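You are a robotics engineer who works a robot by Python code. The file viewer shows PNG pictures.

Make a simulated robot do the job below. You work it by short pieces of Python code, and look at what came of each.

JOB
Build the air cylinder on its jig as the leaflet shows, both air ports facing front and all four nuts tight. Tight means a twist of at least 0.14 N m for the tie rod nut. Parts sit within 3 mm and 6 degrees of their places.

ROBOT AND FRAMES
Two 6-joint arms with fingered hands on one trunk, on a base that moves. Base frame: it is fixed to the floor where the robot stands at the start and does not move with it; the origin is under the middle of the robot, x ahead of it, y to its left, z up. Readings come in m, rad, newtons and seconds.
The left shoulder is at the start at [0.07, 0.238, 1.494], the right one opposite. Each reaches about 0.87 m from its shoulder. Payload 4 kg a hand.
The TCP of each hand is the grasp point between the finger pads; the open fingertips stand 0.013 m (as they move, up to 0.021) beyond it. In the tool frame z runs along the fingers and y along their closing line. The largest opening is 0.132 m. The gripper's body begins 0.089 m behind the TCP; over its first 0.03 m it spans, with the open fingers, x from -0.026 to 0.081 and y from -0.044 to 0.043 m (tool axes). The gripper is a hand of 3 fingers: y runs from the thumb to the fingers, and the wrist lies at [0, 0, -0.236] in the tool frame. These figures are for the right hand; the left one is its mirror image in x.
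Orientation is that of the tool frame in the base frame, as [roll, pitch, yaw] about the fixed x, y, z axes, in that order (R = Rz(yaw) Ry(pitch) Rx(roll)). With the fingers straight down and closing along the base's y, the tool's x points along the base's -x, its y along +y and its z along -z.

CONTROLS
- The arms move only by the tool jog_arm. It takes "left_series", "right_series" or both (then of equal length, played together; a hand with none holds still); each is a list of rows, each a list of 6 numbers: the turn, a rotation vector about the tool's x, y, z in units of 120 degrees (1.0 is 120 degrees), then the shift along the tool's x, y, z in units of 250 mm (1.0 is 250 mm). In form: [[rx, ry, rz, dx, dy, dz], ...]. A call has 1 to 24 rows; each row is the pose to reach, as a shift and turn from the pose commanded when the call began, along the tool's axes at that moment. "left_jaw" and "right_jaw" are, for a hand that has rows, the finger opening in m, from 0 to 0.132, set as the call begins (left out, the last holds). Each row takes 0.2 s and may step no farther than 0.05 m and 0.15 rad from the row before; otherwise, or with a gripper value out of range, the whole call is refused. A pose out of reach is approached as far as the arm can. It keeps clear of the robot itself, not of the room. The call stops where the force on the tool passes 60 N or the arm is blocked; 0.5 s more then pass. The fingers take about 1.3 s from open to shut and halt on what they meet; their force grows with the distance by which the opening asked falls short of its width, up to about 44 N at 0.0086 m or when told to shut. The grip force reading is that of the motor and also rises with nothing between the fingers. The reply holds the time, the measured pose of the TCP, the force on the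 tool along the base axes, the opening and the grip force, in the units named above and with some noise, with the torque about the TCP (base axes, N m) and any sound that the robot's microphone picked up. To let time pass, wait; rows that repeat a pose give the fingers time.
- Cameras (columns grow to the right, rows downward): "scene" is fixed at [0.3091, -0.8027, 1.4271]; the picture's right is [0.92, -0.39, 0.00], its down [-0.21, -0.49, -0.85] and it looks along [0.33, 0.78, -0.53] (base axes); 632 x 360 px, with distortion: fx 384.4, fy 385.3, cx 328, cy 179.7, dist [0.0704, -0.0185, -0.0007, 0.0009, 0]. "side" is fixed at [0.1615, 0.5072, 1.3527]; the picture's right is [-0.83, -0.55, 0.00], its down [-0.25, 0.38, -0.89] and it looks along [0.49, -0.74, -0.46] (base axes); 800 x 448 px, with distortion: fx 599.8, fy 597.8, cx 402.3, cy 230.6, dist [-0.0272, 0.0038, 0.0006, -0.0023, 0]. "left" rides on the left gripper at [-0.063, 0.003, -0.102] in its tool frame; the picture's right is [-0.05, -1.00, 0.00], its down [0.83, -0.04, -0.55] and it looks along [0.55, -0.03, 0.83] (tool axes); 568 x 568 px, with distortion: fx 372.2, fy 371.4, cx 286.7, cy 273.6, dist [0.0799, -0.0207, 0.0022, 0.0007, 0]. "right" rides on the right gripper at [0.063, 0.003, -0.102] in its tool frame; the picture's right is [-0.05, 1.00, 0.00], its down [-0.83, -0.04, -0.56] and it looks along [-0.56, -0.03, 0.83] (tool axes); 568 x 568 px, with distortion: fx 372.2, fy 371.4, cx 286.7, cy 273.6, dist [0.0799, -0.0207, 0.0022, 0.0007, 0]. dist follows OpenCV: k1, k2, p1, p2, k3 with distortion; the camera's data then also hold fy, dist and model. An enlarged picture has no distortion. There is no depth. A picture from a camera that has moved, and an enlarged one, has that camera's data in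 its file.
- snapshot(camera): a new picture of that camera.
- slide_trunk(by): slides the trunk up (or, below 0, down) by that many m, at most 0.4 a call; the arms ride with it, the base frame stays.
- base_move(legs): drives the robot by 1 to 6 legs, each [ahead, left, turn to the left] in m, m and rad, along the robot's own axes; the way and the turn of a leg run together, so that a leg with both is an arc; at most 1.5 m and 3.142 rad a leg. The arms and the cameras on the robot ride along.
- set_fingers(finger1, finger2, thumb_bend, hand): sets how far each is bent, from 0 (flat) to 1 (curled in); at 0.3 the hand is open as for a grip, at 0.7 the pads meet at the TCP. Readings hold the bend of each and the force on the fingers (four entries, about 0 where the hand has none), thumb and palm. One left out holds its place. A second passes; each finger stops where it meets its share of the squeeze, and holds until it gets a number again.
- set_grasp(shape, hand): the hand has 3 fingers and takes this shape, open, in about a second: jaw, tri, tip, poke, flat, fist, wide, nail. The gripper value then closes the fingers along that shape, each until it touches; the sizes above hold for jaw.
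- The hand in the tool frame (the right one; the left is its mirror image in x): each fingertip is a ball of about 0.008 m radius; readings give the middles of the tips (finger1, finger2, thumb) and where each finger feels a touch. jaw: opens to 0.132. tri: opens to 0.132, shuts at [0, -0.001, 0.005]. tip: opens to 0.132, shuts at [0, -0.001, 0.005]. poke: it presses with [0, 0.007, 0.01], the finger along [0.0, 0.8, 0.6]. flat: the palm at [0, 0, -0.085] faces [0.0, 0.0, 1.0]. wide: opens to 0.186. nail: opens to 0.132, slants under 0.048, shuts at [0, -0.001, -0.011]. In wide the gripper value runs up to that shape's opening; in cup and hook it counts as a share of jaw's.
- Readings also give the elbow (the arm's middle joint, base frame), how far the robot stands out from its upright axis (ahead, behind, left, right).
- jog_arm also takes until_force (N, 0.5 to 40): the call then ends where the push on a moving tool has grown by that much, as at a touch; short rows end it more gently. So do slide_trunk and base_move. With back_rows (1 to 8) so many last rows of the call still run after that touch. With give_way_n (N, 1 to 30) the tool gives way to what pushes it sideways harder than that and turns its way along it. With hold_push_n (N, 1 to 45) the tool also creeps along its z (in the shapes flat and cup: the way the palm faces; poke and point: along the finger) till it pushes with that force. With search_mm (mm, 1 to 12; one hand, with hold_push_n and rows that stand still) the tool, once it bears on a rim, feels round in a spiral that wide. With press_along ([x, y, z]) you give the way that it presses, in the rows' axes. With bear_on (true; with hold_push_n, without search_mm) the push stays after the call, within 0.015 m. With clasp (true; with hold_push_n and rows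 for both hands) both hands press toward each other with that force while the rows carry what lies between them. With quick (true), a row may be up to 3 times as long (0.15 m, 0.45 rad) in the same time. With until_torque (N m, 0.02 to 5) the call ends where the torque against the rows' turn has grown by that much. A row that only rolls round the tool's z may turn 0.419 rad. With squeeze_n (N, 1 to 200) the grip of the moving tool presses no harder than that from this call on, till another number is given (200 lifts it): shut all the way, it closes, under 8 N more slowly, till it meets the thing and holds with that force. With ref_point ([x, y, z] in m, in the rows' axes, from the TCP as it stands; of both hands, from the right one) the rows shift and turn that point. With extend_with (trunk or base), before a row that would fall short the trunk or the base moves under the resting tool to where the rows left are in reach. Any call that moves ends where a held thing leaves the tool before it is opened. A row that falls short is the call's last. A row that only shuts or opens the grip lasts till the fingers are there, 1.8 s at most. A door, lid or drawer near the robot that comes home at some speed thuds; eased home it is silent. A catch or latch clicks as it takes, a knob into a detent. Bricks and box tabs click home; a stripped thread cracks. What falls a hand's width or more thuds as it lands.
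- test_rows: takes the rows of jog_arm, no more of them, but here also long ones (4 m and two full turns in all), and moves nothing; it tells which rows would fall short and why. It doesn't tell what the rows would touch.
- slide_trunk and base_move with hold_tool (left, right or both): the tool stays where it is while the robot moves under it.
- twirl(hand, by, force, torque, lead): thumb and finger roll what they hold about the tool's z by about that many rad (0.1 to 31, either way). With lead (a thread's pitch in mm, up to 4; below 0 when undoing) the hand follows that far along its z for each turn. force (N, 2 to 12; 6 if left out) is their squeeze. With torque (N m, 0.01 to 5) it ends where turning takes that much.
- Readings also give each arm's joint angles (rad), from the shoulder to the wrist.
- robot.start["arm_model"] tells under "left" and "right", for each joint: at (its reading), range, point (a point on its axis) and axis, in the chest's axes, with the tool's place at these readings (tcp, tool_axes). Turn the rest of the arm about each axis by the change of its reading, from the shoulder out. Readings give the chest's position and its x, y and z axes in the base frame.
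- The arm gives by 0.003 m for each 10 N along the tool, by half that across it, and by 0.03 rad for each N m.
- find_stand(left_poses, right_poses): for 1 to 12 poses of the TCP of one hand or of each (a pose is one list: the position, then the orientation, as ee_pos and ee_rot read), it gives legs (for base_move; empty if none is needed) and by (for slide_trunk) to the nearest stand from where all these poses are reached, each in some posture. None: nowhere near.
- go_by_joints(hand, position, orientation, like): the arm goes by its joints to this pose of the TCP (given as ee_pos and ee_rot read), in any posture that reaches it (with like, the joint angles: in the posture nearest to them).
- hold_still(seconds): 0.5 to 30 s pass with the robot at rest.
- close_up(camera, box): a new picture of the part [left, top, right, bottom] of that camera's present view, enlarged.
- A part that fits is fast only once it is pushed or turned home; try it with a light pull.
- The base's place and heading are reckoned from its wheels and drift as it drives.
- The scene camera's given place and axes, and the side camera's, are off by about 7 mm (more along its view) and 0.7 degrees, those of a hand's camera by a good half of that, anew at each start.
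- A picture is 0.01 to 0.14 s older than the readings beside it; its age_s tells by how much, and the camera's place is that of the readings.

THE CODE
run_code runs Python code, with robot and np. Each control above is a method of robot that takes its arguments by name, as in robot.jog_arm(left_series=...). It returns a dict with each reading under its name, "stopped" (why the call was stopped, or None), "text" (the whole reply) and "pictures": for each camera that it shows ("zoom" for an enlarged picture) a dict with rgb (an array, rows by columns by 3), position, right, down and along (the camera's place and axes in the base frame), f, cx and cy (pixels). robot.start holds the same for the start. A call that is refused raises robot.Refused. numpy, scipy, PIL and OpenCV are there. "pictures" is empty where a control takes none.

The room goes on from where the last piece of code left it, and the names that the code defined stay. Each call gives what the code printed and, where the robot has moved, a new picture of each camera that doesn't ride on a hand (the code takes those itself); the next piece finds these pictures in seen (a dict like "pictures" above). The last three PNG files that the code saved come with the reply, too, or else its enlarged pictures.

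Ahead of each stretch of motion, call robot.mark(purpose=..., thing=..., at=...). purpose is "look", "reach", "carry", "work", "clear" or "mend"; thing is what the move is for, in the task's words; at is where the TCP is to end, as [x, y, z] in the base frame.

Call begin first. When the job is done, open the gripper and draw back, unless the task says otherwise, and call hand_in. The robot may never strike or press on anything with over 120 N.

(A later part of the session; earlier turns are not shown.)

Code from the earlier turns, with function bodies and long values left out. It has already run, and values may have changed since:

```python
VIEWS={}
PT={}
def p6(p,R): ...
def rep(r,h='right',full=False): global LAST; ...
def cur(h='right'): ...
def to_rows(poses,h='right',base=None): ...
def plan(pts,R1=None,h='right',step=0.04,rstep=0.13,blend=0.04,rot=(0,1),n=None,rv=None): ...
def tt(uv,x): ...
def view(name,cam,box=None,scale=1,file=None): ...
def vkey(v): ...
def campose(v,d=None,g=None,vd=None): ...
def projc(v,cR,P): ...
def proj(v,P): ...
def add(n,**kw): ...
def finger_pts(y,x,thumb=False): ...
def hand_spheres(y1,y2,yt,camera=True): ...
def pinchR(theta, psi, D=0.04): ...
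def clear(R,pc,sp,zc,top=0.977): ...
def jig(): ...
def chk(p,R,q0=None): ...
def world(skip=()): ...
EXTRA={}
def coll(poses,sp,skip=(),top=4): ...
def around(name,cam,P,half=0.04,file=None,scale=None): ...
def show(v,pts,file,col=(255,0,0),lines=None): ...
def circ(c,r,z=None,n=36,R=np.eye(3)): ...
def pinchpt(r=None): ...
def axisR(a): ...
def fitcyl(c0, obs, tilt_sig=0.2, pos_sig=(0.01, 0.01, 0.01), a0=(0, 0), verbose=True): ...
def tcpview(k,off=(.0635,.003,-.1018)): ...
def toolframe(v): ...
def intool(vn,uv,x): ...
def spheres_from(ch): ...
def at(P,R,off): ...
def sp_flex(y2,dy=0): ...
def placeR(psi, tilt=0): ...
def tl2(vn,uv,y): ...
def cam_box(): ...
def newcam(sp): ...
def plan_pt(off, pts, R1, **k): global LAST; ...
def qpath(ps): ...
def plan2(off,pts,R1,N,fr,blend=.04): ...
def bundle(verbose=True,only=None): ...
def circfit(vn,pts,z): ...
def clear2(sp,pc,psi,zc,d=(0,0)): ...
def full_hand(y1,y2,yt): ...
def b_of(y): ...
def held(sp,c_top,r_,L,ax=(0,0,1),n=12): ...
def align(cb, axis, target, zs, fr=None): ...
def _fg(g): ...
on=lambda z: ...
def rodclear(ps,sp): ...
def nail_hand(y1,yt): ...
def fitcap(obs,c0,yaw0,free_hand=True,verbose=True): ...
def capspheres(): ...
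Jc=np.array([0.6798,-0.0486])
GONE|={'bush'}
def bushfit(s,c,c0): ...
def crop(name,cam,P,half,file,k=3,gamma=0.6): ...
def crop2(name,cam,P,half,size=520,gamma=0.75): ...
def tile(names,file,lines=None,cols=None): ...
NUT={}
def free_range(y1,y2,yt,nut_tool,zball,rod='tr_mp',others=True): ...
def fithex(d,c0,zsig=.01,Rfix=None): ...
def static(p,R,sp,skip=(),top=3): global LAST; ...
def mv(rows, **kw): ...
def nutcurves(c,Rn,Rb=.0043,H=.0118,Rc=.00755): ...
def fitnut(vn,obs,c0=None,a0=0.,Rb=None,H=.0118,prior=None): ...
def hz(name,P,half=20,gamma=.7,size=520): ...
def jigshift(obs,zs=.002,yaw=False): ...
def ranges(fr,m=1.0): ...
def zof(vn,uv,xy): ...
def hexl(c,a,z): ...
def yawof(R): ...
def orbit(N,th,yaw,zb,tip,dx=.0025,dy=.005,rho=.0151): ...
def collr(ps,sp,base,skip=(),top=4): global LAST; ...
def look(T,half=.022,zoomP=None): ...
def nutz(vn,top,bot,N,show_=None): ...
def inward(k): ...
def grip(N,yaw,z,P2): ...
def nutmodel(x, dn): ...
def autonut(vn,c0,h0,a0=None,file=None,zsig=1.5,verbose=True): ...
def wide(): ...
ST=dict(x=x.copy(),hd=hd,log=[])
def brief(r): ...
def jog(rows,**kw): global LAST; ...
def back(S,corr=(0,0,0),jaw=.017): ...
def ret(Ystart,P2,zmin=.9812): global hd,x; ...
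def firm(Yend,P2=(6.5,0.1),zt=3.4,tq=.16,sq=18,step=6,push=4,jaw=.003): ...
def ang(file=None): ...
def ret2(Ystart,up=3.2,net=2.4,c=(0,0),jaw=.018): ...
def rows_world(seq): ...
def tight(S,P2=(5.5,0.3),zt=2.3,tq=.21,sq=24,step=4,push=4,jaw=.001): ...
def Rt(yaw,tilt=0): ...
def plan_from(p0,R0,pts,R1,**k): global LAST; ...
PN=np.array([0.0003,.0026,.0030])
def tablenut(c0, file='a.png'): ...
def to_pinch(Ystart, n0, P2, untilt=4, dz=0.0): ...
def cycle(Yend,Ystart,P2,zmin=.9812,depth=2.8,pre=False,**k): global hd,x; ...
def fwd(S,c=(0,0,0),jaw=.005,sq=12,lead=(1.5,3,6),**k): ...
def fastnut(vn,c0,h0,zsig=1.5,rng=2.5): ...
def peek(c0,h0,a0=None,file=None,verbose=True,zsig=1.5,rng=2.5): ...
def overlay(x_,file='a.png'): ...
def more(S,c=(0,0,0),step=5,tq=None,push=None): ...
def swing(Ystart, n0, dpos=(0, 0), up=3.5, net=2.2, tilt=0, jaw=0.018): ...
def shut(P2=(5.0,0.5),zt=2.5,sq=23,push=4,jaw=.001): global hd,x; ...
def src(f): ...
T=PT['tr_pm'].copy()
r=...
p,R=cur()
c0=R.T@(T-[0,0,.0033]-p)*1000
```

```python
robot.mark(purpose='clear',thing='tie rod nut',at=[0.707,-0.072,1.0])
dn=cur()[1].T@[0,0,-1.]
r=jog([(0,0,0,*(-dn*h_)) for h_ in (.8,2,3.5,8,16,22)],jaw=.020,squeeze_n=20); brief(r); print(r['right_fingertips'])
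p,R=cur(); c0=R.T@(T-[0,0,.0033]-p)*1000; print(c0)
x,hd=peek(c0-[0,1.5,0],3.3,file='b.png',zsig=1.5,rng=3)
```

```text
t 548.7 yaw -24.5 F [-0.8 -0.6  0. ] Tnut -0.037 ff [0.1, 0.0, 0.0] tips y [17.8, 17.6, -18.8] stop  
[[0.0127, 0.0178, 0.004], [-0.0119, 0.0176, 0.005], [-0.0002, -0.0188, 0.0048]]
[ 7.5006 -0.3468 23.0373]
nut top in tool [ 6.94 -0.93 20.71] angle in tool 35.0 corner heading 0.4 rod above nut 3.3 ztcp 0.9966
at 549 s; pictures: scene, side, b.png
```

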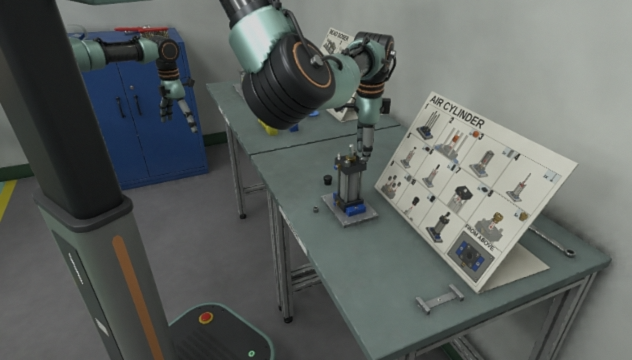

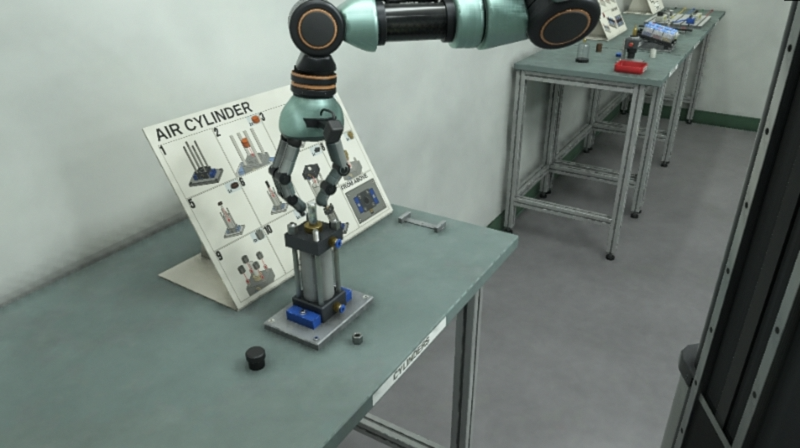

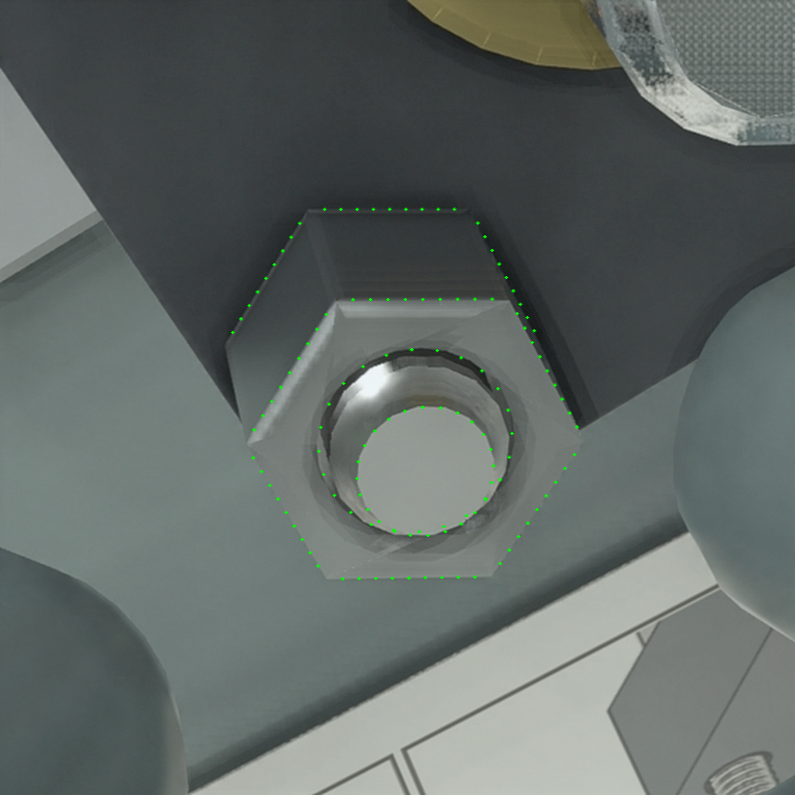

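```python
def allnuts(keys=('tr_pm','tr_mm','tr_pp'),files=False):
    p,R=cur(); out=[]
    for k in keys:
        c0=R.T@(PT[k]-[0,0,.0033]-p)*1000+OFF
        x_,h_=peek(c0,3.3,verbose=False,zsig=1.5,rng=3); out.append((k,round(h_,1),round(x_[4],2),(x_[:3]-c0).round(1).tolist()))
        if files: overlay(x_,k+'.png')
    return out
p,R=cur(); OFF=x[:3]-R.T@(T-[0,0,.0033]-p)*1000
print(allnuts(files=True))
for i in range(2):
    LAST=robot.hold_still(seconds=.5); print(LAST['clock'],allnuts())
```

```text
[('tr_pm', np.float64(0.9), np.float64(3.3), [0.0, 0.0, -0.1]), ('tr_mm', np.float64(31.5), np.float64(2.88), [-0.2, -0.2, 0.7]), ('tr_pp', np.float64(30.1), np.float64(3.2), [-0.1, -0.2, 0.1])]
549.2 [('tr_pm', np.float64(0.6), np.float64(3.3), [0.3, -0.3, 1.0]), ('tr_mm', np.float64(31.5), np.float64(2.98), [0.1, -0.5, 1.7]), ('tr_pp', np.float64(30.3), np.float64(3.18), [0.1, -0.4, 1.1])]
549.7 [('tr_pm', np.float64(0.6), np.float64(3.32), [0.3, -0.3, 1.0]), ('tr_mm', np.float64(31.6), np.float64(2.9), [0.1, -0.5, 1.7]), ('tr_pp', np.float64(30.1), np.float64(3.2), [0.2, -0.4, 1.1])]
at 550 s; pictures: scene, side, tr_pm.png, tr_mm.png, tr_pp.png
```

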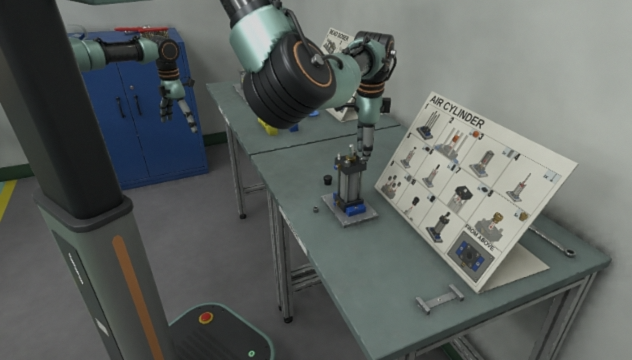

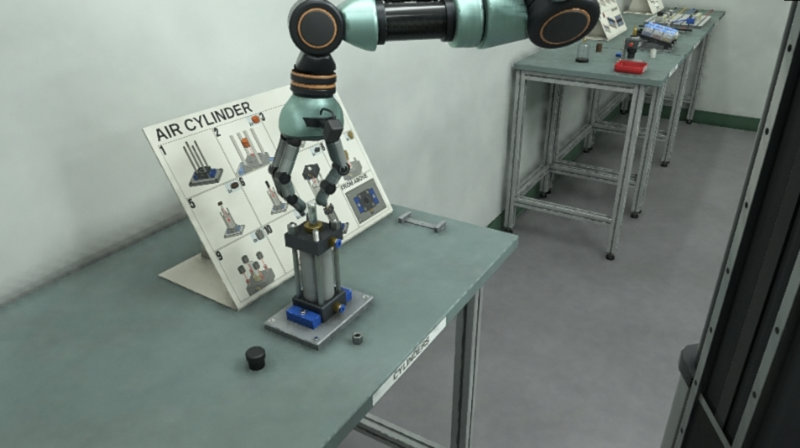

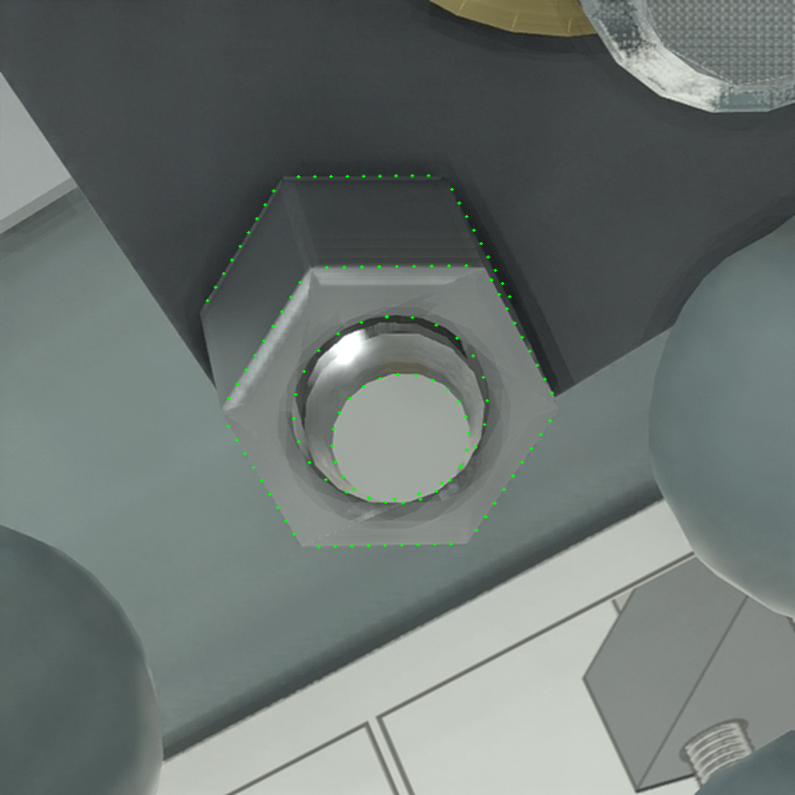

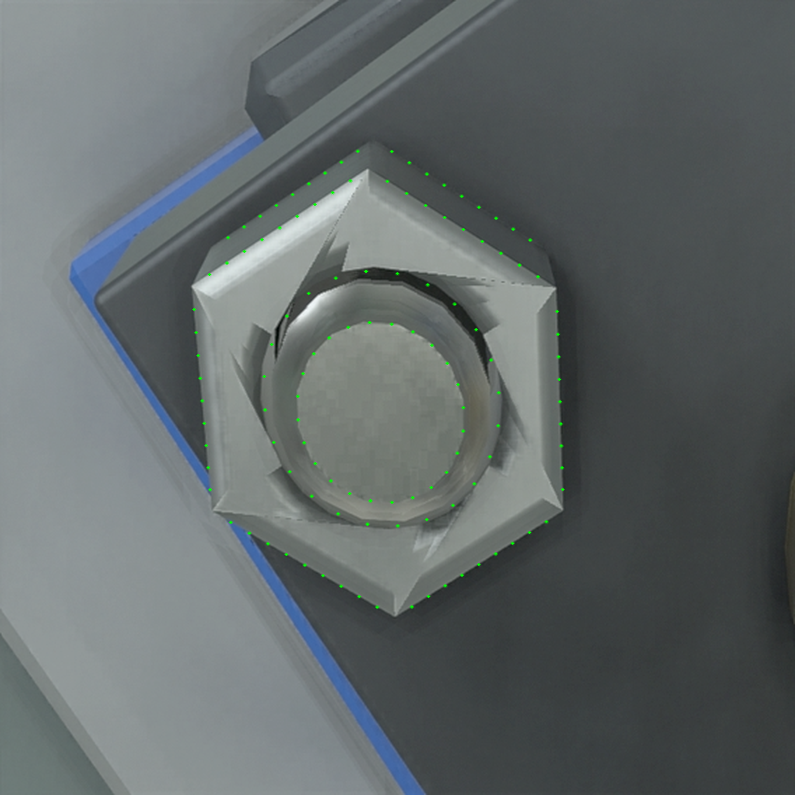

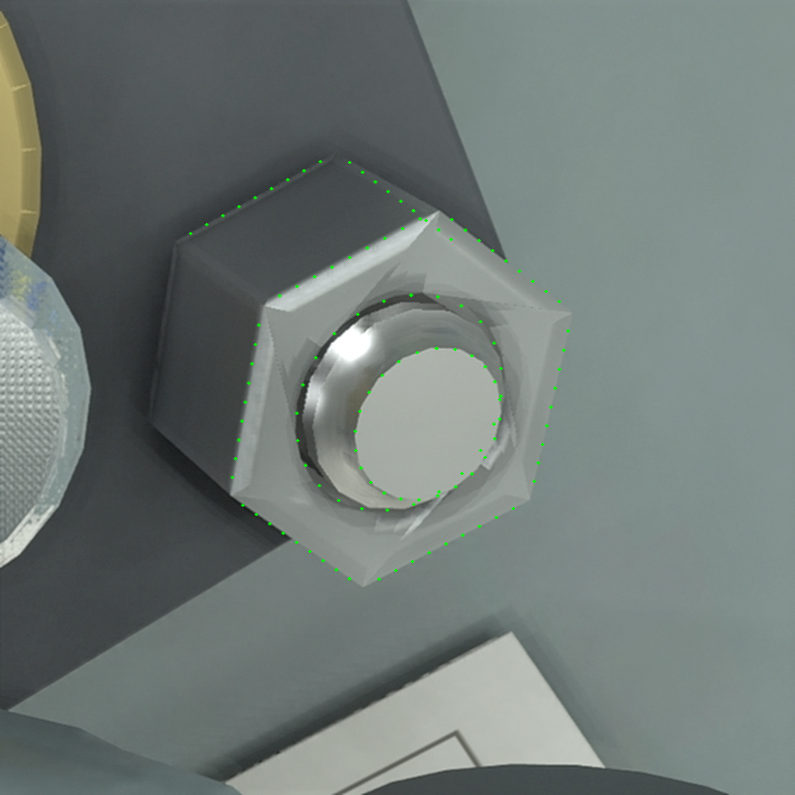

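```python
EXTRA['nut_pm']=(PT['tr_pm'][:2],.0075,.976); print(EXTRA['nut_pp'])
N0=NUT['A'][0]; Rg=Rt(-88.5,-6); pg=at(N0,Rg,PN); print(pg)
p,R=cur(); tips=np.array(LAST['right_fingertips']); sp=full_hand(tips[0,1],tips[1,1],tips[2,1])
ps=plan([p+[0,-.004,.04],[0.62,-0.06,1.04],[pg[0]-.018,pg[1],.98],pg+[-.004,0,.05],pg+[0,0,.016]],Rg,blend=.035,rot=(.1,.6),step=.04)
print(len(ps)); coll(ps,sp,top=6); qpath(ps)
static(pg,Rg,sp,skip=('nutA',),top=5)
print(robot.test_rows(right_series=to_rows(ps))['text'])
```

```text
(array([ 0.6995, -0.0274]), 0.0075, 0.976)
[ 0.5909 -0.0283  0.8333]
19
clearance [('port', (4.9, 'palm', 18)), ('nutA', (5.6, 'f1', 18)), ('tr_pm', (8.8, 'f1', 0)), ('prodJ', (8.9, 'f1', 0)), ('nut_pm', (11.9, 'f1', 0)), ('bushJ', (18.5, 'f1', 0))]
q min [-0.51  0.11  0.    1.74  0.05 -1.64 -0.35  0.  ] max [-0.28  0.87  0.    2.29  0.82 -1.24  0.59  0.  ] max step [0.05 0.14 0.   0.07 0.12 0.05 0.18 0.  ]
clearance [('port', (4.9, 'palm', 0)), ('plate', (17.3, 'f2', 0)), ('rear', (20.0, 'f2', 0)), ('capJ', (23.7, 'f2', 0)), ('tr_mp', (28.8, 'palm', 0))]
every row is in reach
right fingertips at the last pose, as now bent (base frame): [[0.607, -0.016, 0.845], [0.608, -0.04, 0.845], [0.571, -0.03, 0.842]]
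at 550 s; pictures: scene, side
```

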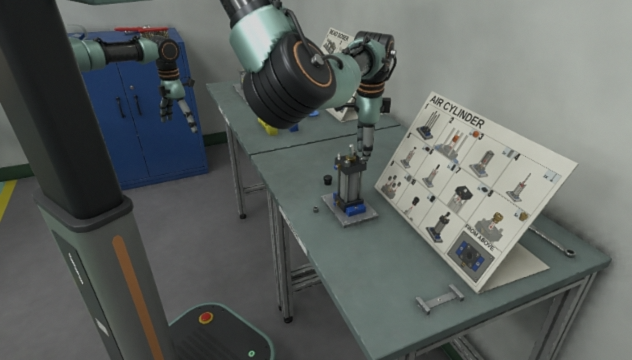

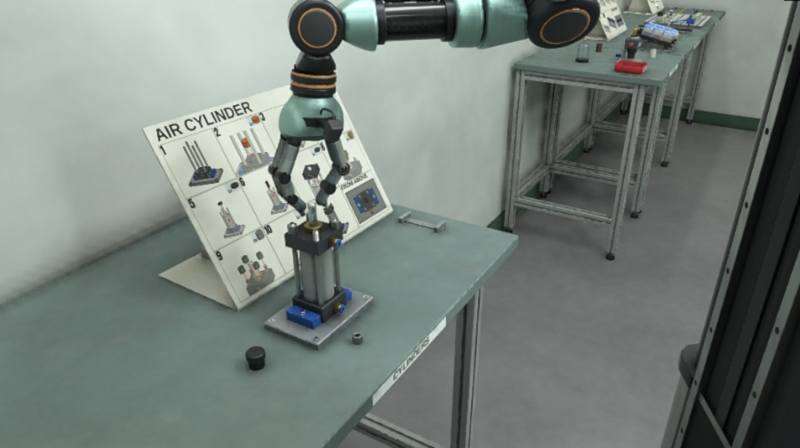

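```python
Rg=Rt(-88.5,-7); pg=at(N0,Rg,PN)
ps=plan([p+[0,-.004,.04],[0.62,-0.06,1.04],[pg[0]-.02,pg[1],.98],pg+[-.006,0,.05],pg+[0,0,.016]],Rg,blend=.035,rot=(.1,.6),step=.04)
coll(ps,sp,top=4); static(pg,Rg,sp,skip=('nutA',),top=3)
robot.mark(purpose='reach',thing='tie rod nut',at=[float(v) for v in pg])
rep(robot.jog_arm(right_series=to_rows(ps),right_jaw=.020))
p,R=cur(); c0=R.T@(N0-p)*1000; print(c0)
out=tablenut(c0); print(out)
crop2('s1','side',np.array([.62,-.04,.93]),.06,size=700); crop2('c1','scene',np.array([.62,-.04,.93]),.06,size=700); tile(['s1','c1'],'c.png')
```

```text
clearance [('nutA', (5.6, 'f1', 18)), ('port', (6.6, 'palm', 18)), ('tr_pm', (8.8, 'f1', 0)), ('prodJ', (8.9, 'f1', 0))]
clearance [('port', (6.6, 'palm', 0)), ('plate', (17.5, 'f2', 0)), ('rear', (20.9, 'f2', 0))]
stop: None | t 553.9 pos [0.5886, -0.03, 0.848] rot [3.025, 0.003, 1.6] F [0.6, 0.0, 0.6] T [0.01, 0.01, 0.02] open 0.0194 gf 0.1
   bend [0.64, 0.64, 0.64] ff [0.0, 0.1, 0.0, 0.1, 0.0, 0.0] tips [[0.0127, 0.0178, 0.004], [-0.0119, 0.0176, 0.005], [-0.0002, -0.0188, 0.0048]] q [-0.433, 0.103, 0.0, 1.749, 0.033, -1.215, 0.539]
    right joints allow a turn about the tool's z of : [2.443, -3.491]
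[ 1.9667  3.1641 17.8907]
nut top in tool [ 1.26  3.37 17.98] angle in tool 0.1 corner heading 31.6 rod above nut 2.76
(array([ 1.2558,  3.3725, 17.9845,  0.0618,  2.76  ]), np.float64(31.61926282416526))
at 554 s; pictures: scene, side, a.png, c.png
```

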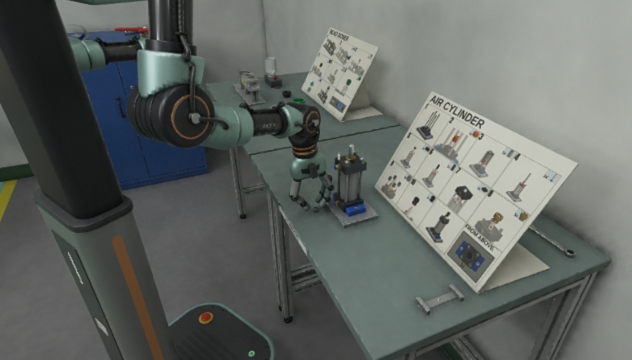

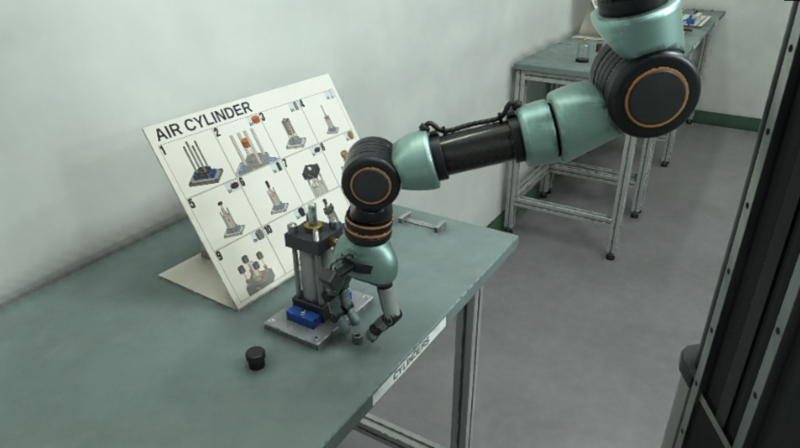

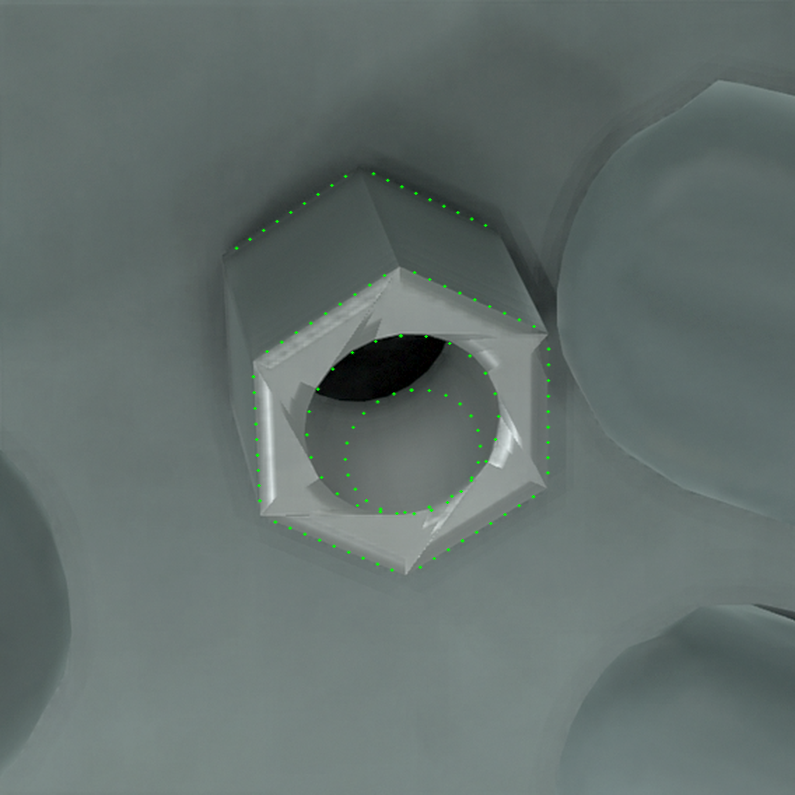

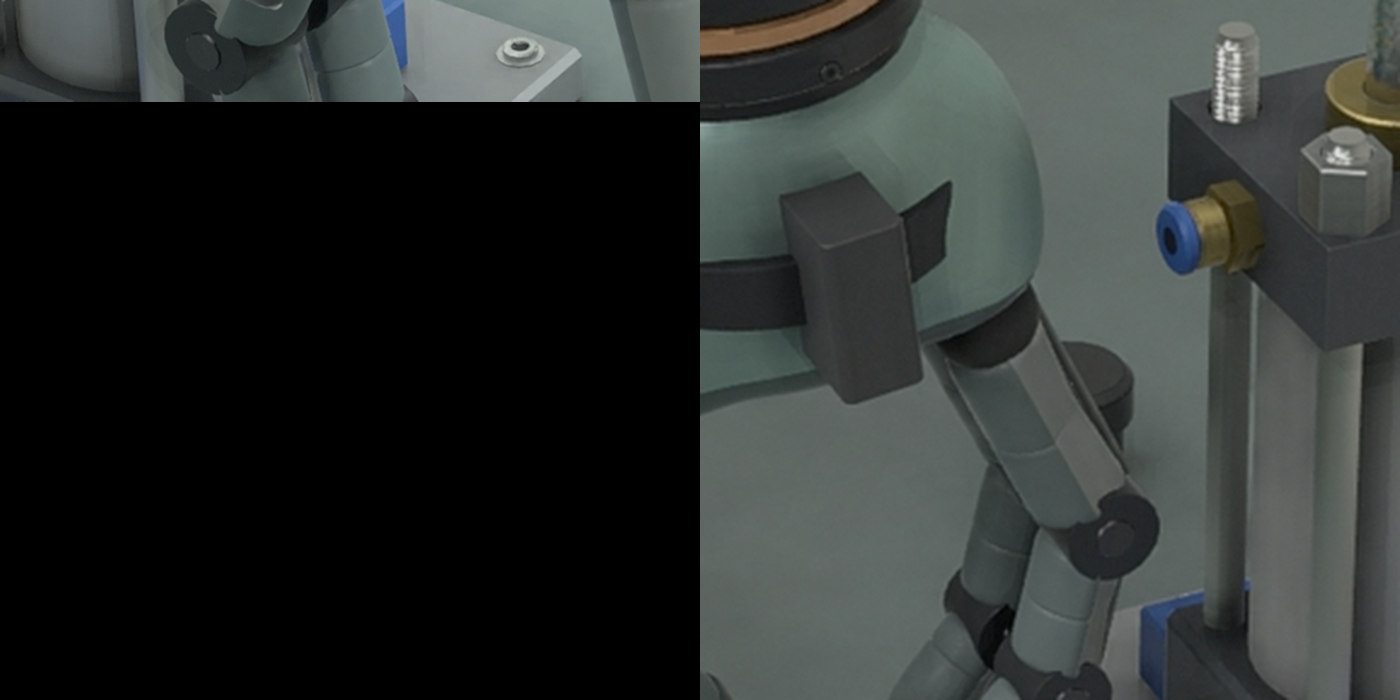

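```python
xn=out[0]; d=xn[:3]-[.3,2.8,3.8]; dn=cur()[1].T@[0,0,-1.]; print(d,dn)
lat=d-dn*d[2]/dn[2]
rows=[(0,0,0,*(lat+dn*h_)) for h_ in (4,8,11.5,d[2]/dn[2])]
r=jog(rows,until_force=2.5); ST['ref']=[0,0,0]; brief(r); print(r['right_ee_pos'])
if not r['stopped'] or np.linalg.norm(r['right_force'])<6:
    r=jog([(0,0,0,0,0,0)]*2,jaw=0,squeeze_n=8,hold_push_n=2); brief(r); print(r['right_ee_pos'],r['right_finger forces'],r['right_fingertips'],r.get('right_touch'),r['right_grasp_force'])
out=tablenut([.3,3.6,3.8]); 
```

```text
[ 0.9558  0.5725 14.1845] [ 0.003  -0.1163  0.9932]
  t 555.4 yaw -88.3 F [ 0.6 -0.4 -0.2] Tnut -0.02 ff [0.0, 0.1, 0.3] tips y [17.8, 17.6, -18.8] stop stopped in row 4 (right hand): the force on the tool changed by as muc 
[0.5915, -0.0281, 0.8364]
  t 557.6 yaw -88.3 F [-0.4  0.8  2. ] Tnut 0.03 ff [4.4, 4.5, 7.1] tips y [7.9, 9.4, -8.9] stop  
[0.5917, -0.0286, 0.835] [4.4, 4.5, 0.1, 0.0, 7.1, 0.0] [[0.0118, 0.0079, 0.0047], [-0.0123, 0.0094, 0.0048], [-0.0005, -0.0089, 0.0038]] [[0.0057, 0.0055, 0.0046], [-0.0057, 0.0065, 0.0035], [0.0002, -0.003, 0.0049]] 8.0
nut top in tool [-2.45  3.19  4.84] angle in tool 0.9 corner heading 30.7 rod above nut -1.02
at 558 s; pictures: scene, side, a.png
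```

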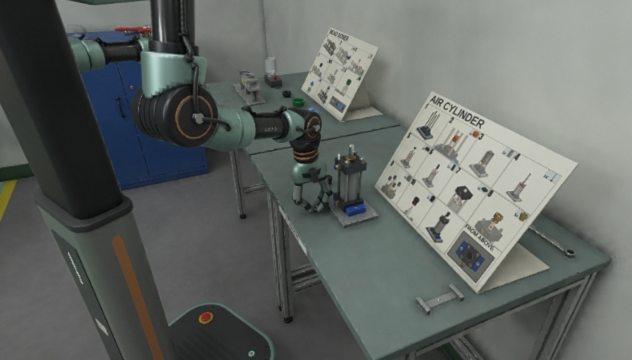

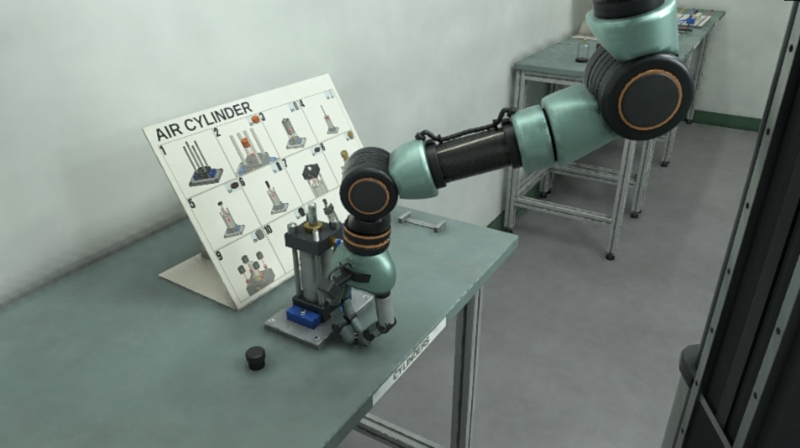

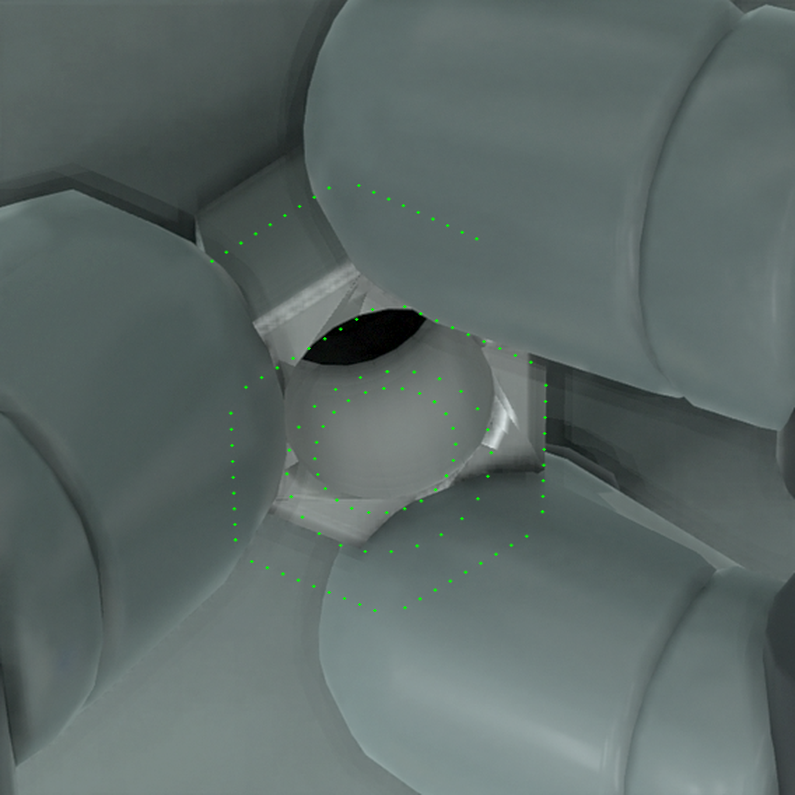

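```python
GONE.add('nutA')
T=PT['tr_mp'].copy(); IN=np.degrees(np.arctan2(*(Jc-T[:2])[::-1])); print(IN)
n0=np.array([.3,3.6,4.0]); R1=Rt(-1,-5.5); p1=at(T+[0,0,.005+.0118],R1,n0/1000); p,R=cur()
ps=plan([p+[-.004,0,.03],p+[-.014,.004,.12],[.61,-.015,1.015],p1+[-.003,.002,.014],p1],R1,blend=.03,rot=(.3,.85),step=.036)
ps=[(p+[0,0,.003],R)]+ps
tips=np.array(LAST['right_fingertips']); sp=held(full_hand(tips[0,1],tips[1,1],tips[2,1]),n0/1000,.0075,.0118)
print(len(ps),p1); coll(ps[1:],sp,top=6); qpath(ps)
print(robot.test_rows(right_series=to_rows(ps))['text'])
```

```text
-42.54185927904702
24 [ 0.6586 -0.0329  0.9997]
clearance [('tr_mp', (4.5, 'held', 22)), ('prodJ', (4.6, 'f2', 22)), ('port', (5.4, 'palm', 0)), ('bushJ', (14.2, 'f2', 22)), ('plate', (18.1, 'f2', 0)), ('capJ', (19.7, 'held', 22))]
q min [-0.51  0.1   0.    1.69  0.03 -1.7  -0.79  0.  ] max [-0.28  0.53  0.    2.19  0.58 -1.19  0.55  0.  ] max step [0.03 0.04 0.   0.05 0.06 0.03 0.12 0.  ]
every row is in reach
right fingertips at the last pose, as now bent (base frame): [[0.646, -0.023, 0.995], [0.67, -0.023, 0.995], [0.658, -0.041, 0.994]]
at 558 s; pictures: scene, side
```

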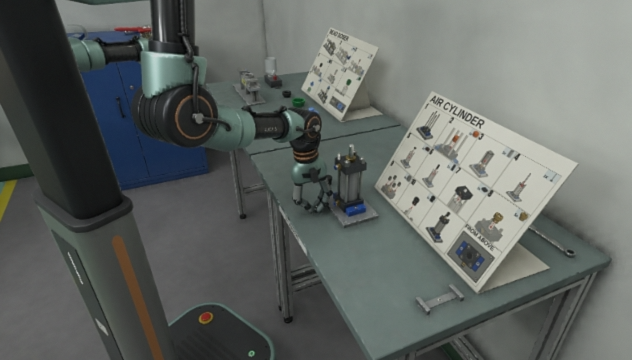

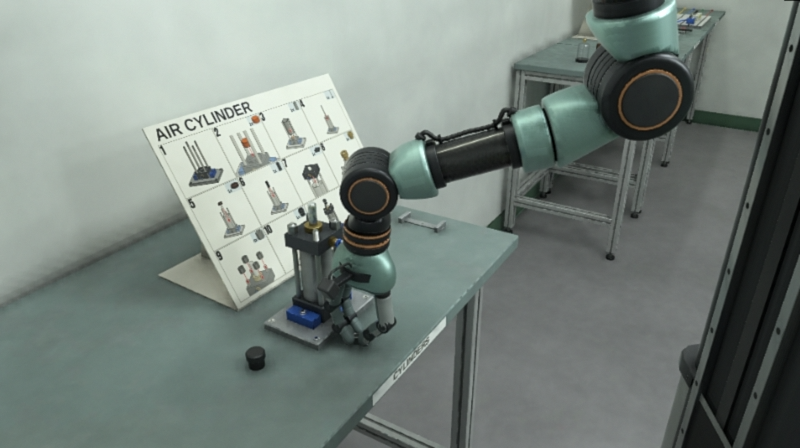

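```python
ps2=[(p+[0,0,.003],R)]+plan([p+[-.004,0,.03],p+[-.014,.004,.12],[.61,-.015,1.015],p1+[-.003,.002,.014],p1],R1,blend=.03,rot=(.18,.92),step=.036,rstep=.14)
if coll(ps2[1:],sp,top=4)>4: ps=ps2
print(len(ps))
robot.mark(purpose='carry',thing='tie rod nut',at=[float(v) for v in p1-[0,0,.016]])
rep(robot.jog_arm(right_series=to_rows(ps)))
look(T)
view('h1','right',[130,100,440,410],1.5)
L=[circ(PT[k],.00298,n=16) for k in('tr_pp','tr_mp','tr_mm','tr_pm')]+[circ(T,.004,.9641)]
show('h1',[],'c.png',lines=L); show('h1z',[],'a.png',lines=L)
print({k:proj(VIEWS['h1'],PT[k]).round(1) for k in('tr_pp','tr_mp','tr_mm','tr_pm')})
```

```text
clearance [('tr_mp', (4.5, 'held', 16)), ('prodJ', (4.6, 'f2', 16)), ('port', (5.5, 'palm', 0)), ('bushJ', (14.2, 'f2', 16))]
18
stop: None | t 561.7 pos [0.6576, -0.0315, 0.9998] rot [3.045, 0.004, 3.124] F [1.0, -0.8, -1.4] T [0.04, 0.0, -0.02] open 0.003 gf 8.1
   bend [0.7, 0.7, 0.69] ff [4.6, 4.7, 0.0, 0.1, 6.4, 0.0] tips [[0.0118, 0.0079, 0.0047], [-0.0123, 0.0094, 0.0048], [-0.0005, -0.0089, 0.0038]] q [-0.288, 0.518, 0.0, 2.053, 0.565, -1.634, -0.782]
    right_touch : [[0.0065, 0.0056, 0.005], [-0.0059, 0.0057, 0.0035], [-0.0002, -0.0006, 0.0039]]
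    right joints allow a turn about the tool's z of : [3.665, -2.094]
{'tr_pp': array([479.2, 575.2]), 'tr_mp': array([454.5, 339.6]), 'tr_mm': array([149.4, 384.1]), 'tr_pm': array([217.5, 613.7])}
at 562 s; pictures: scene, side, b.png, c.png, a.png
```

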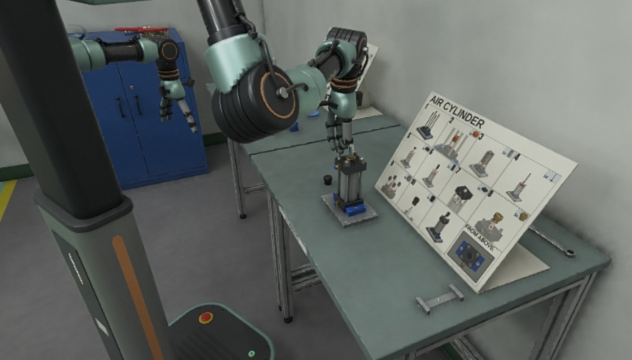

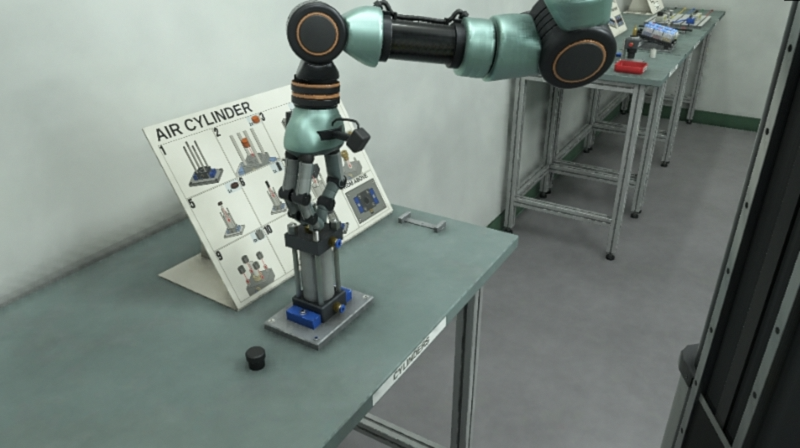

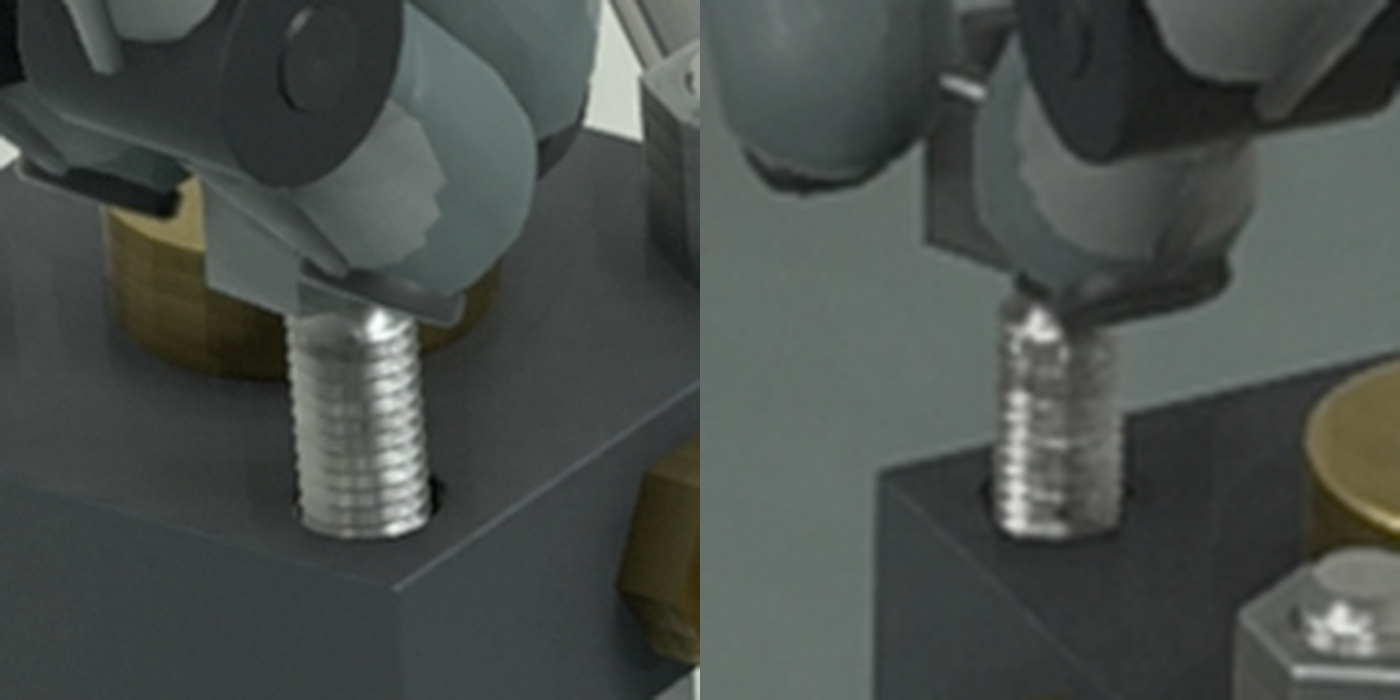

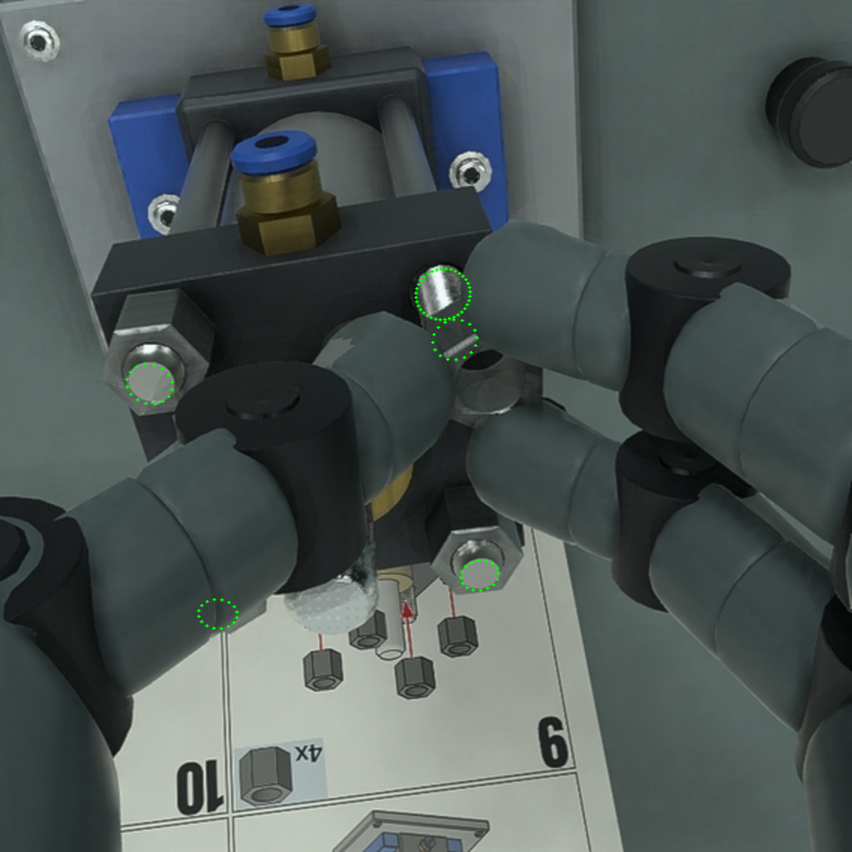

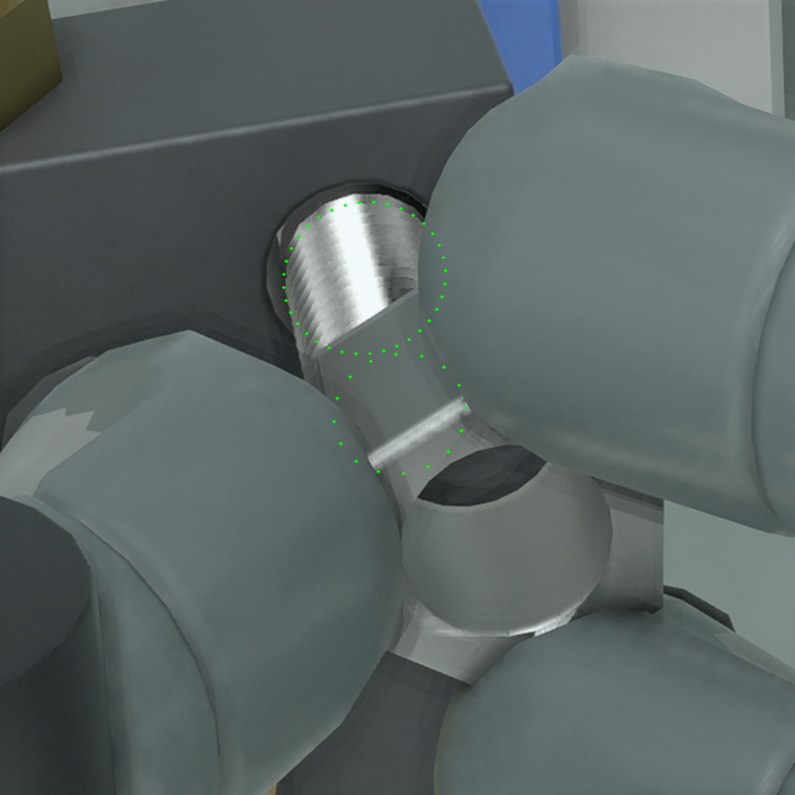

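```python
c,Rn,Ln=fitnut('h1z',{'bb':[(419,497),(450,507),(480,504),(515,488),(545,464)],'bt':[(420,493),(450,463),(490,447),(402,550),(420,597),(460,628),(520,634),(580,604),(610,540),(598,495)],
 'ht':[(378,458),(460,405),(663,510),(662,600),(392,655),(465,682)],'hb':[(320,356),(405,297)]},c0=np.array([.0003,.0036,.004]),a0=0.,Rb=.0043,prior=.0002)
sh=jigshift([('h1',PT['tr_mm'],(149.5,382.5)),('h1',PT['tr_pp'],(479,573.5))],zs=.0005)
pT,RT_=toolframe(VIEWS['h1z']); Tt=RT_.T@(sh(T)-pT)*1000; dn=RT_.T@[0,0,-1.]; print('rod top in tool',Tt, 'dn',dn, 'nut axis',Rn[:,2])
b=(c+Rn@[0,0,.0118])*1000; lat=Tt-(b+dn*(Tt[2]-b[2])/dn[2]); print(lat)
show('h1z',[],'b.png',lines=Ln+[circ(sh(T),.004,.9641),circ(sh(T),.004,.978)])
```

```text
top [0.49 3.3  4.62] tilt [ 5.6 -0.3  0.7] bore 4.31 bottom [ 0.42  2.15 16.37] rms 2.09
jig shift [-0.17  0.02 -0.16] 0.0 res [-0.1 -0.1  0.1  0.2 -0.3  0. ]
rod top in tool [-0.3662 -0.8673 19.2019] dn [ 0.0015 -0.0957  0.9954] nut axis [-0.0055 -0.097   0.9953]
[-0.7935 -2.7478  0.    ]
at 562 s; pictures: b.png
```

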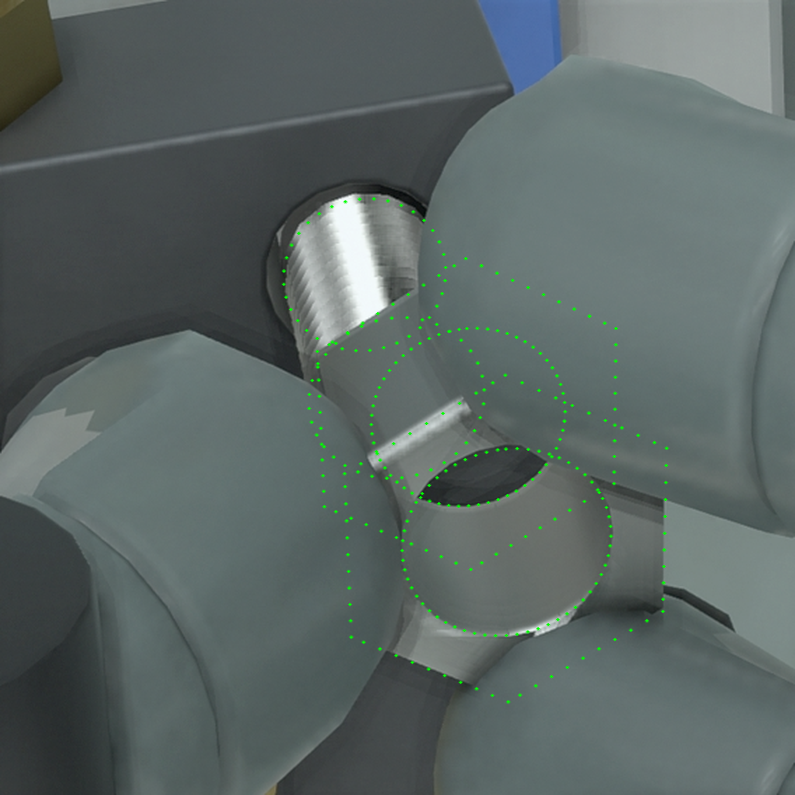

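```python
dn=cur()[1].T@[0,0,-1.]; lat=np.array([-.5,-2.3,0])
r=jog([(0,0,0,*(lat+dn*h_)) for h_ in (.3,1.5,4.5,8,11,14,16.5)],until_force=3); ST['ref']=[.0005,.004,.004]; brief(r); print(r['right_ee_pos'],r['right_finger forces'],r.get('right_touch'))
x,hd=peek([.5,3.3,4.],-.5,file='b.png',zsig=.7,rng=1.5)
crop2('s1','side',T-[0,0,.005],.022,size=700); crop2('c1','scene',T-[0,0,.005],.022,size=700); tile(['s1','c1'],'c.png')
```

```text
t 563.9 yaw -1.1 F [1.  1.3 0.7] Tnut -0.005 ff [5.0, 6.0, 6.2] tips y [7.9, 9.4, -8.9] stop stopped in row 7 (right hand): the force on the tool changed by as muc 
[0.6581, -0.0347, 0.9844] [5.0, 6.0, 0.1, 0.0, 6.2, 0.0] [[0.0061, 0.0058, 0.0047], [-0.0071, 0.0062, 0.0038], [-0.0005, -0.0016, 0.0046]]
nut top in tool [0.57 3.44 4.38] angle in tool 59.2 corner heading 59.7 rod above nut -0.5 ztcp 0.9841
at 564 s; pictures: scene, side, b.png, c.png
```

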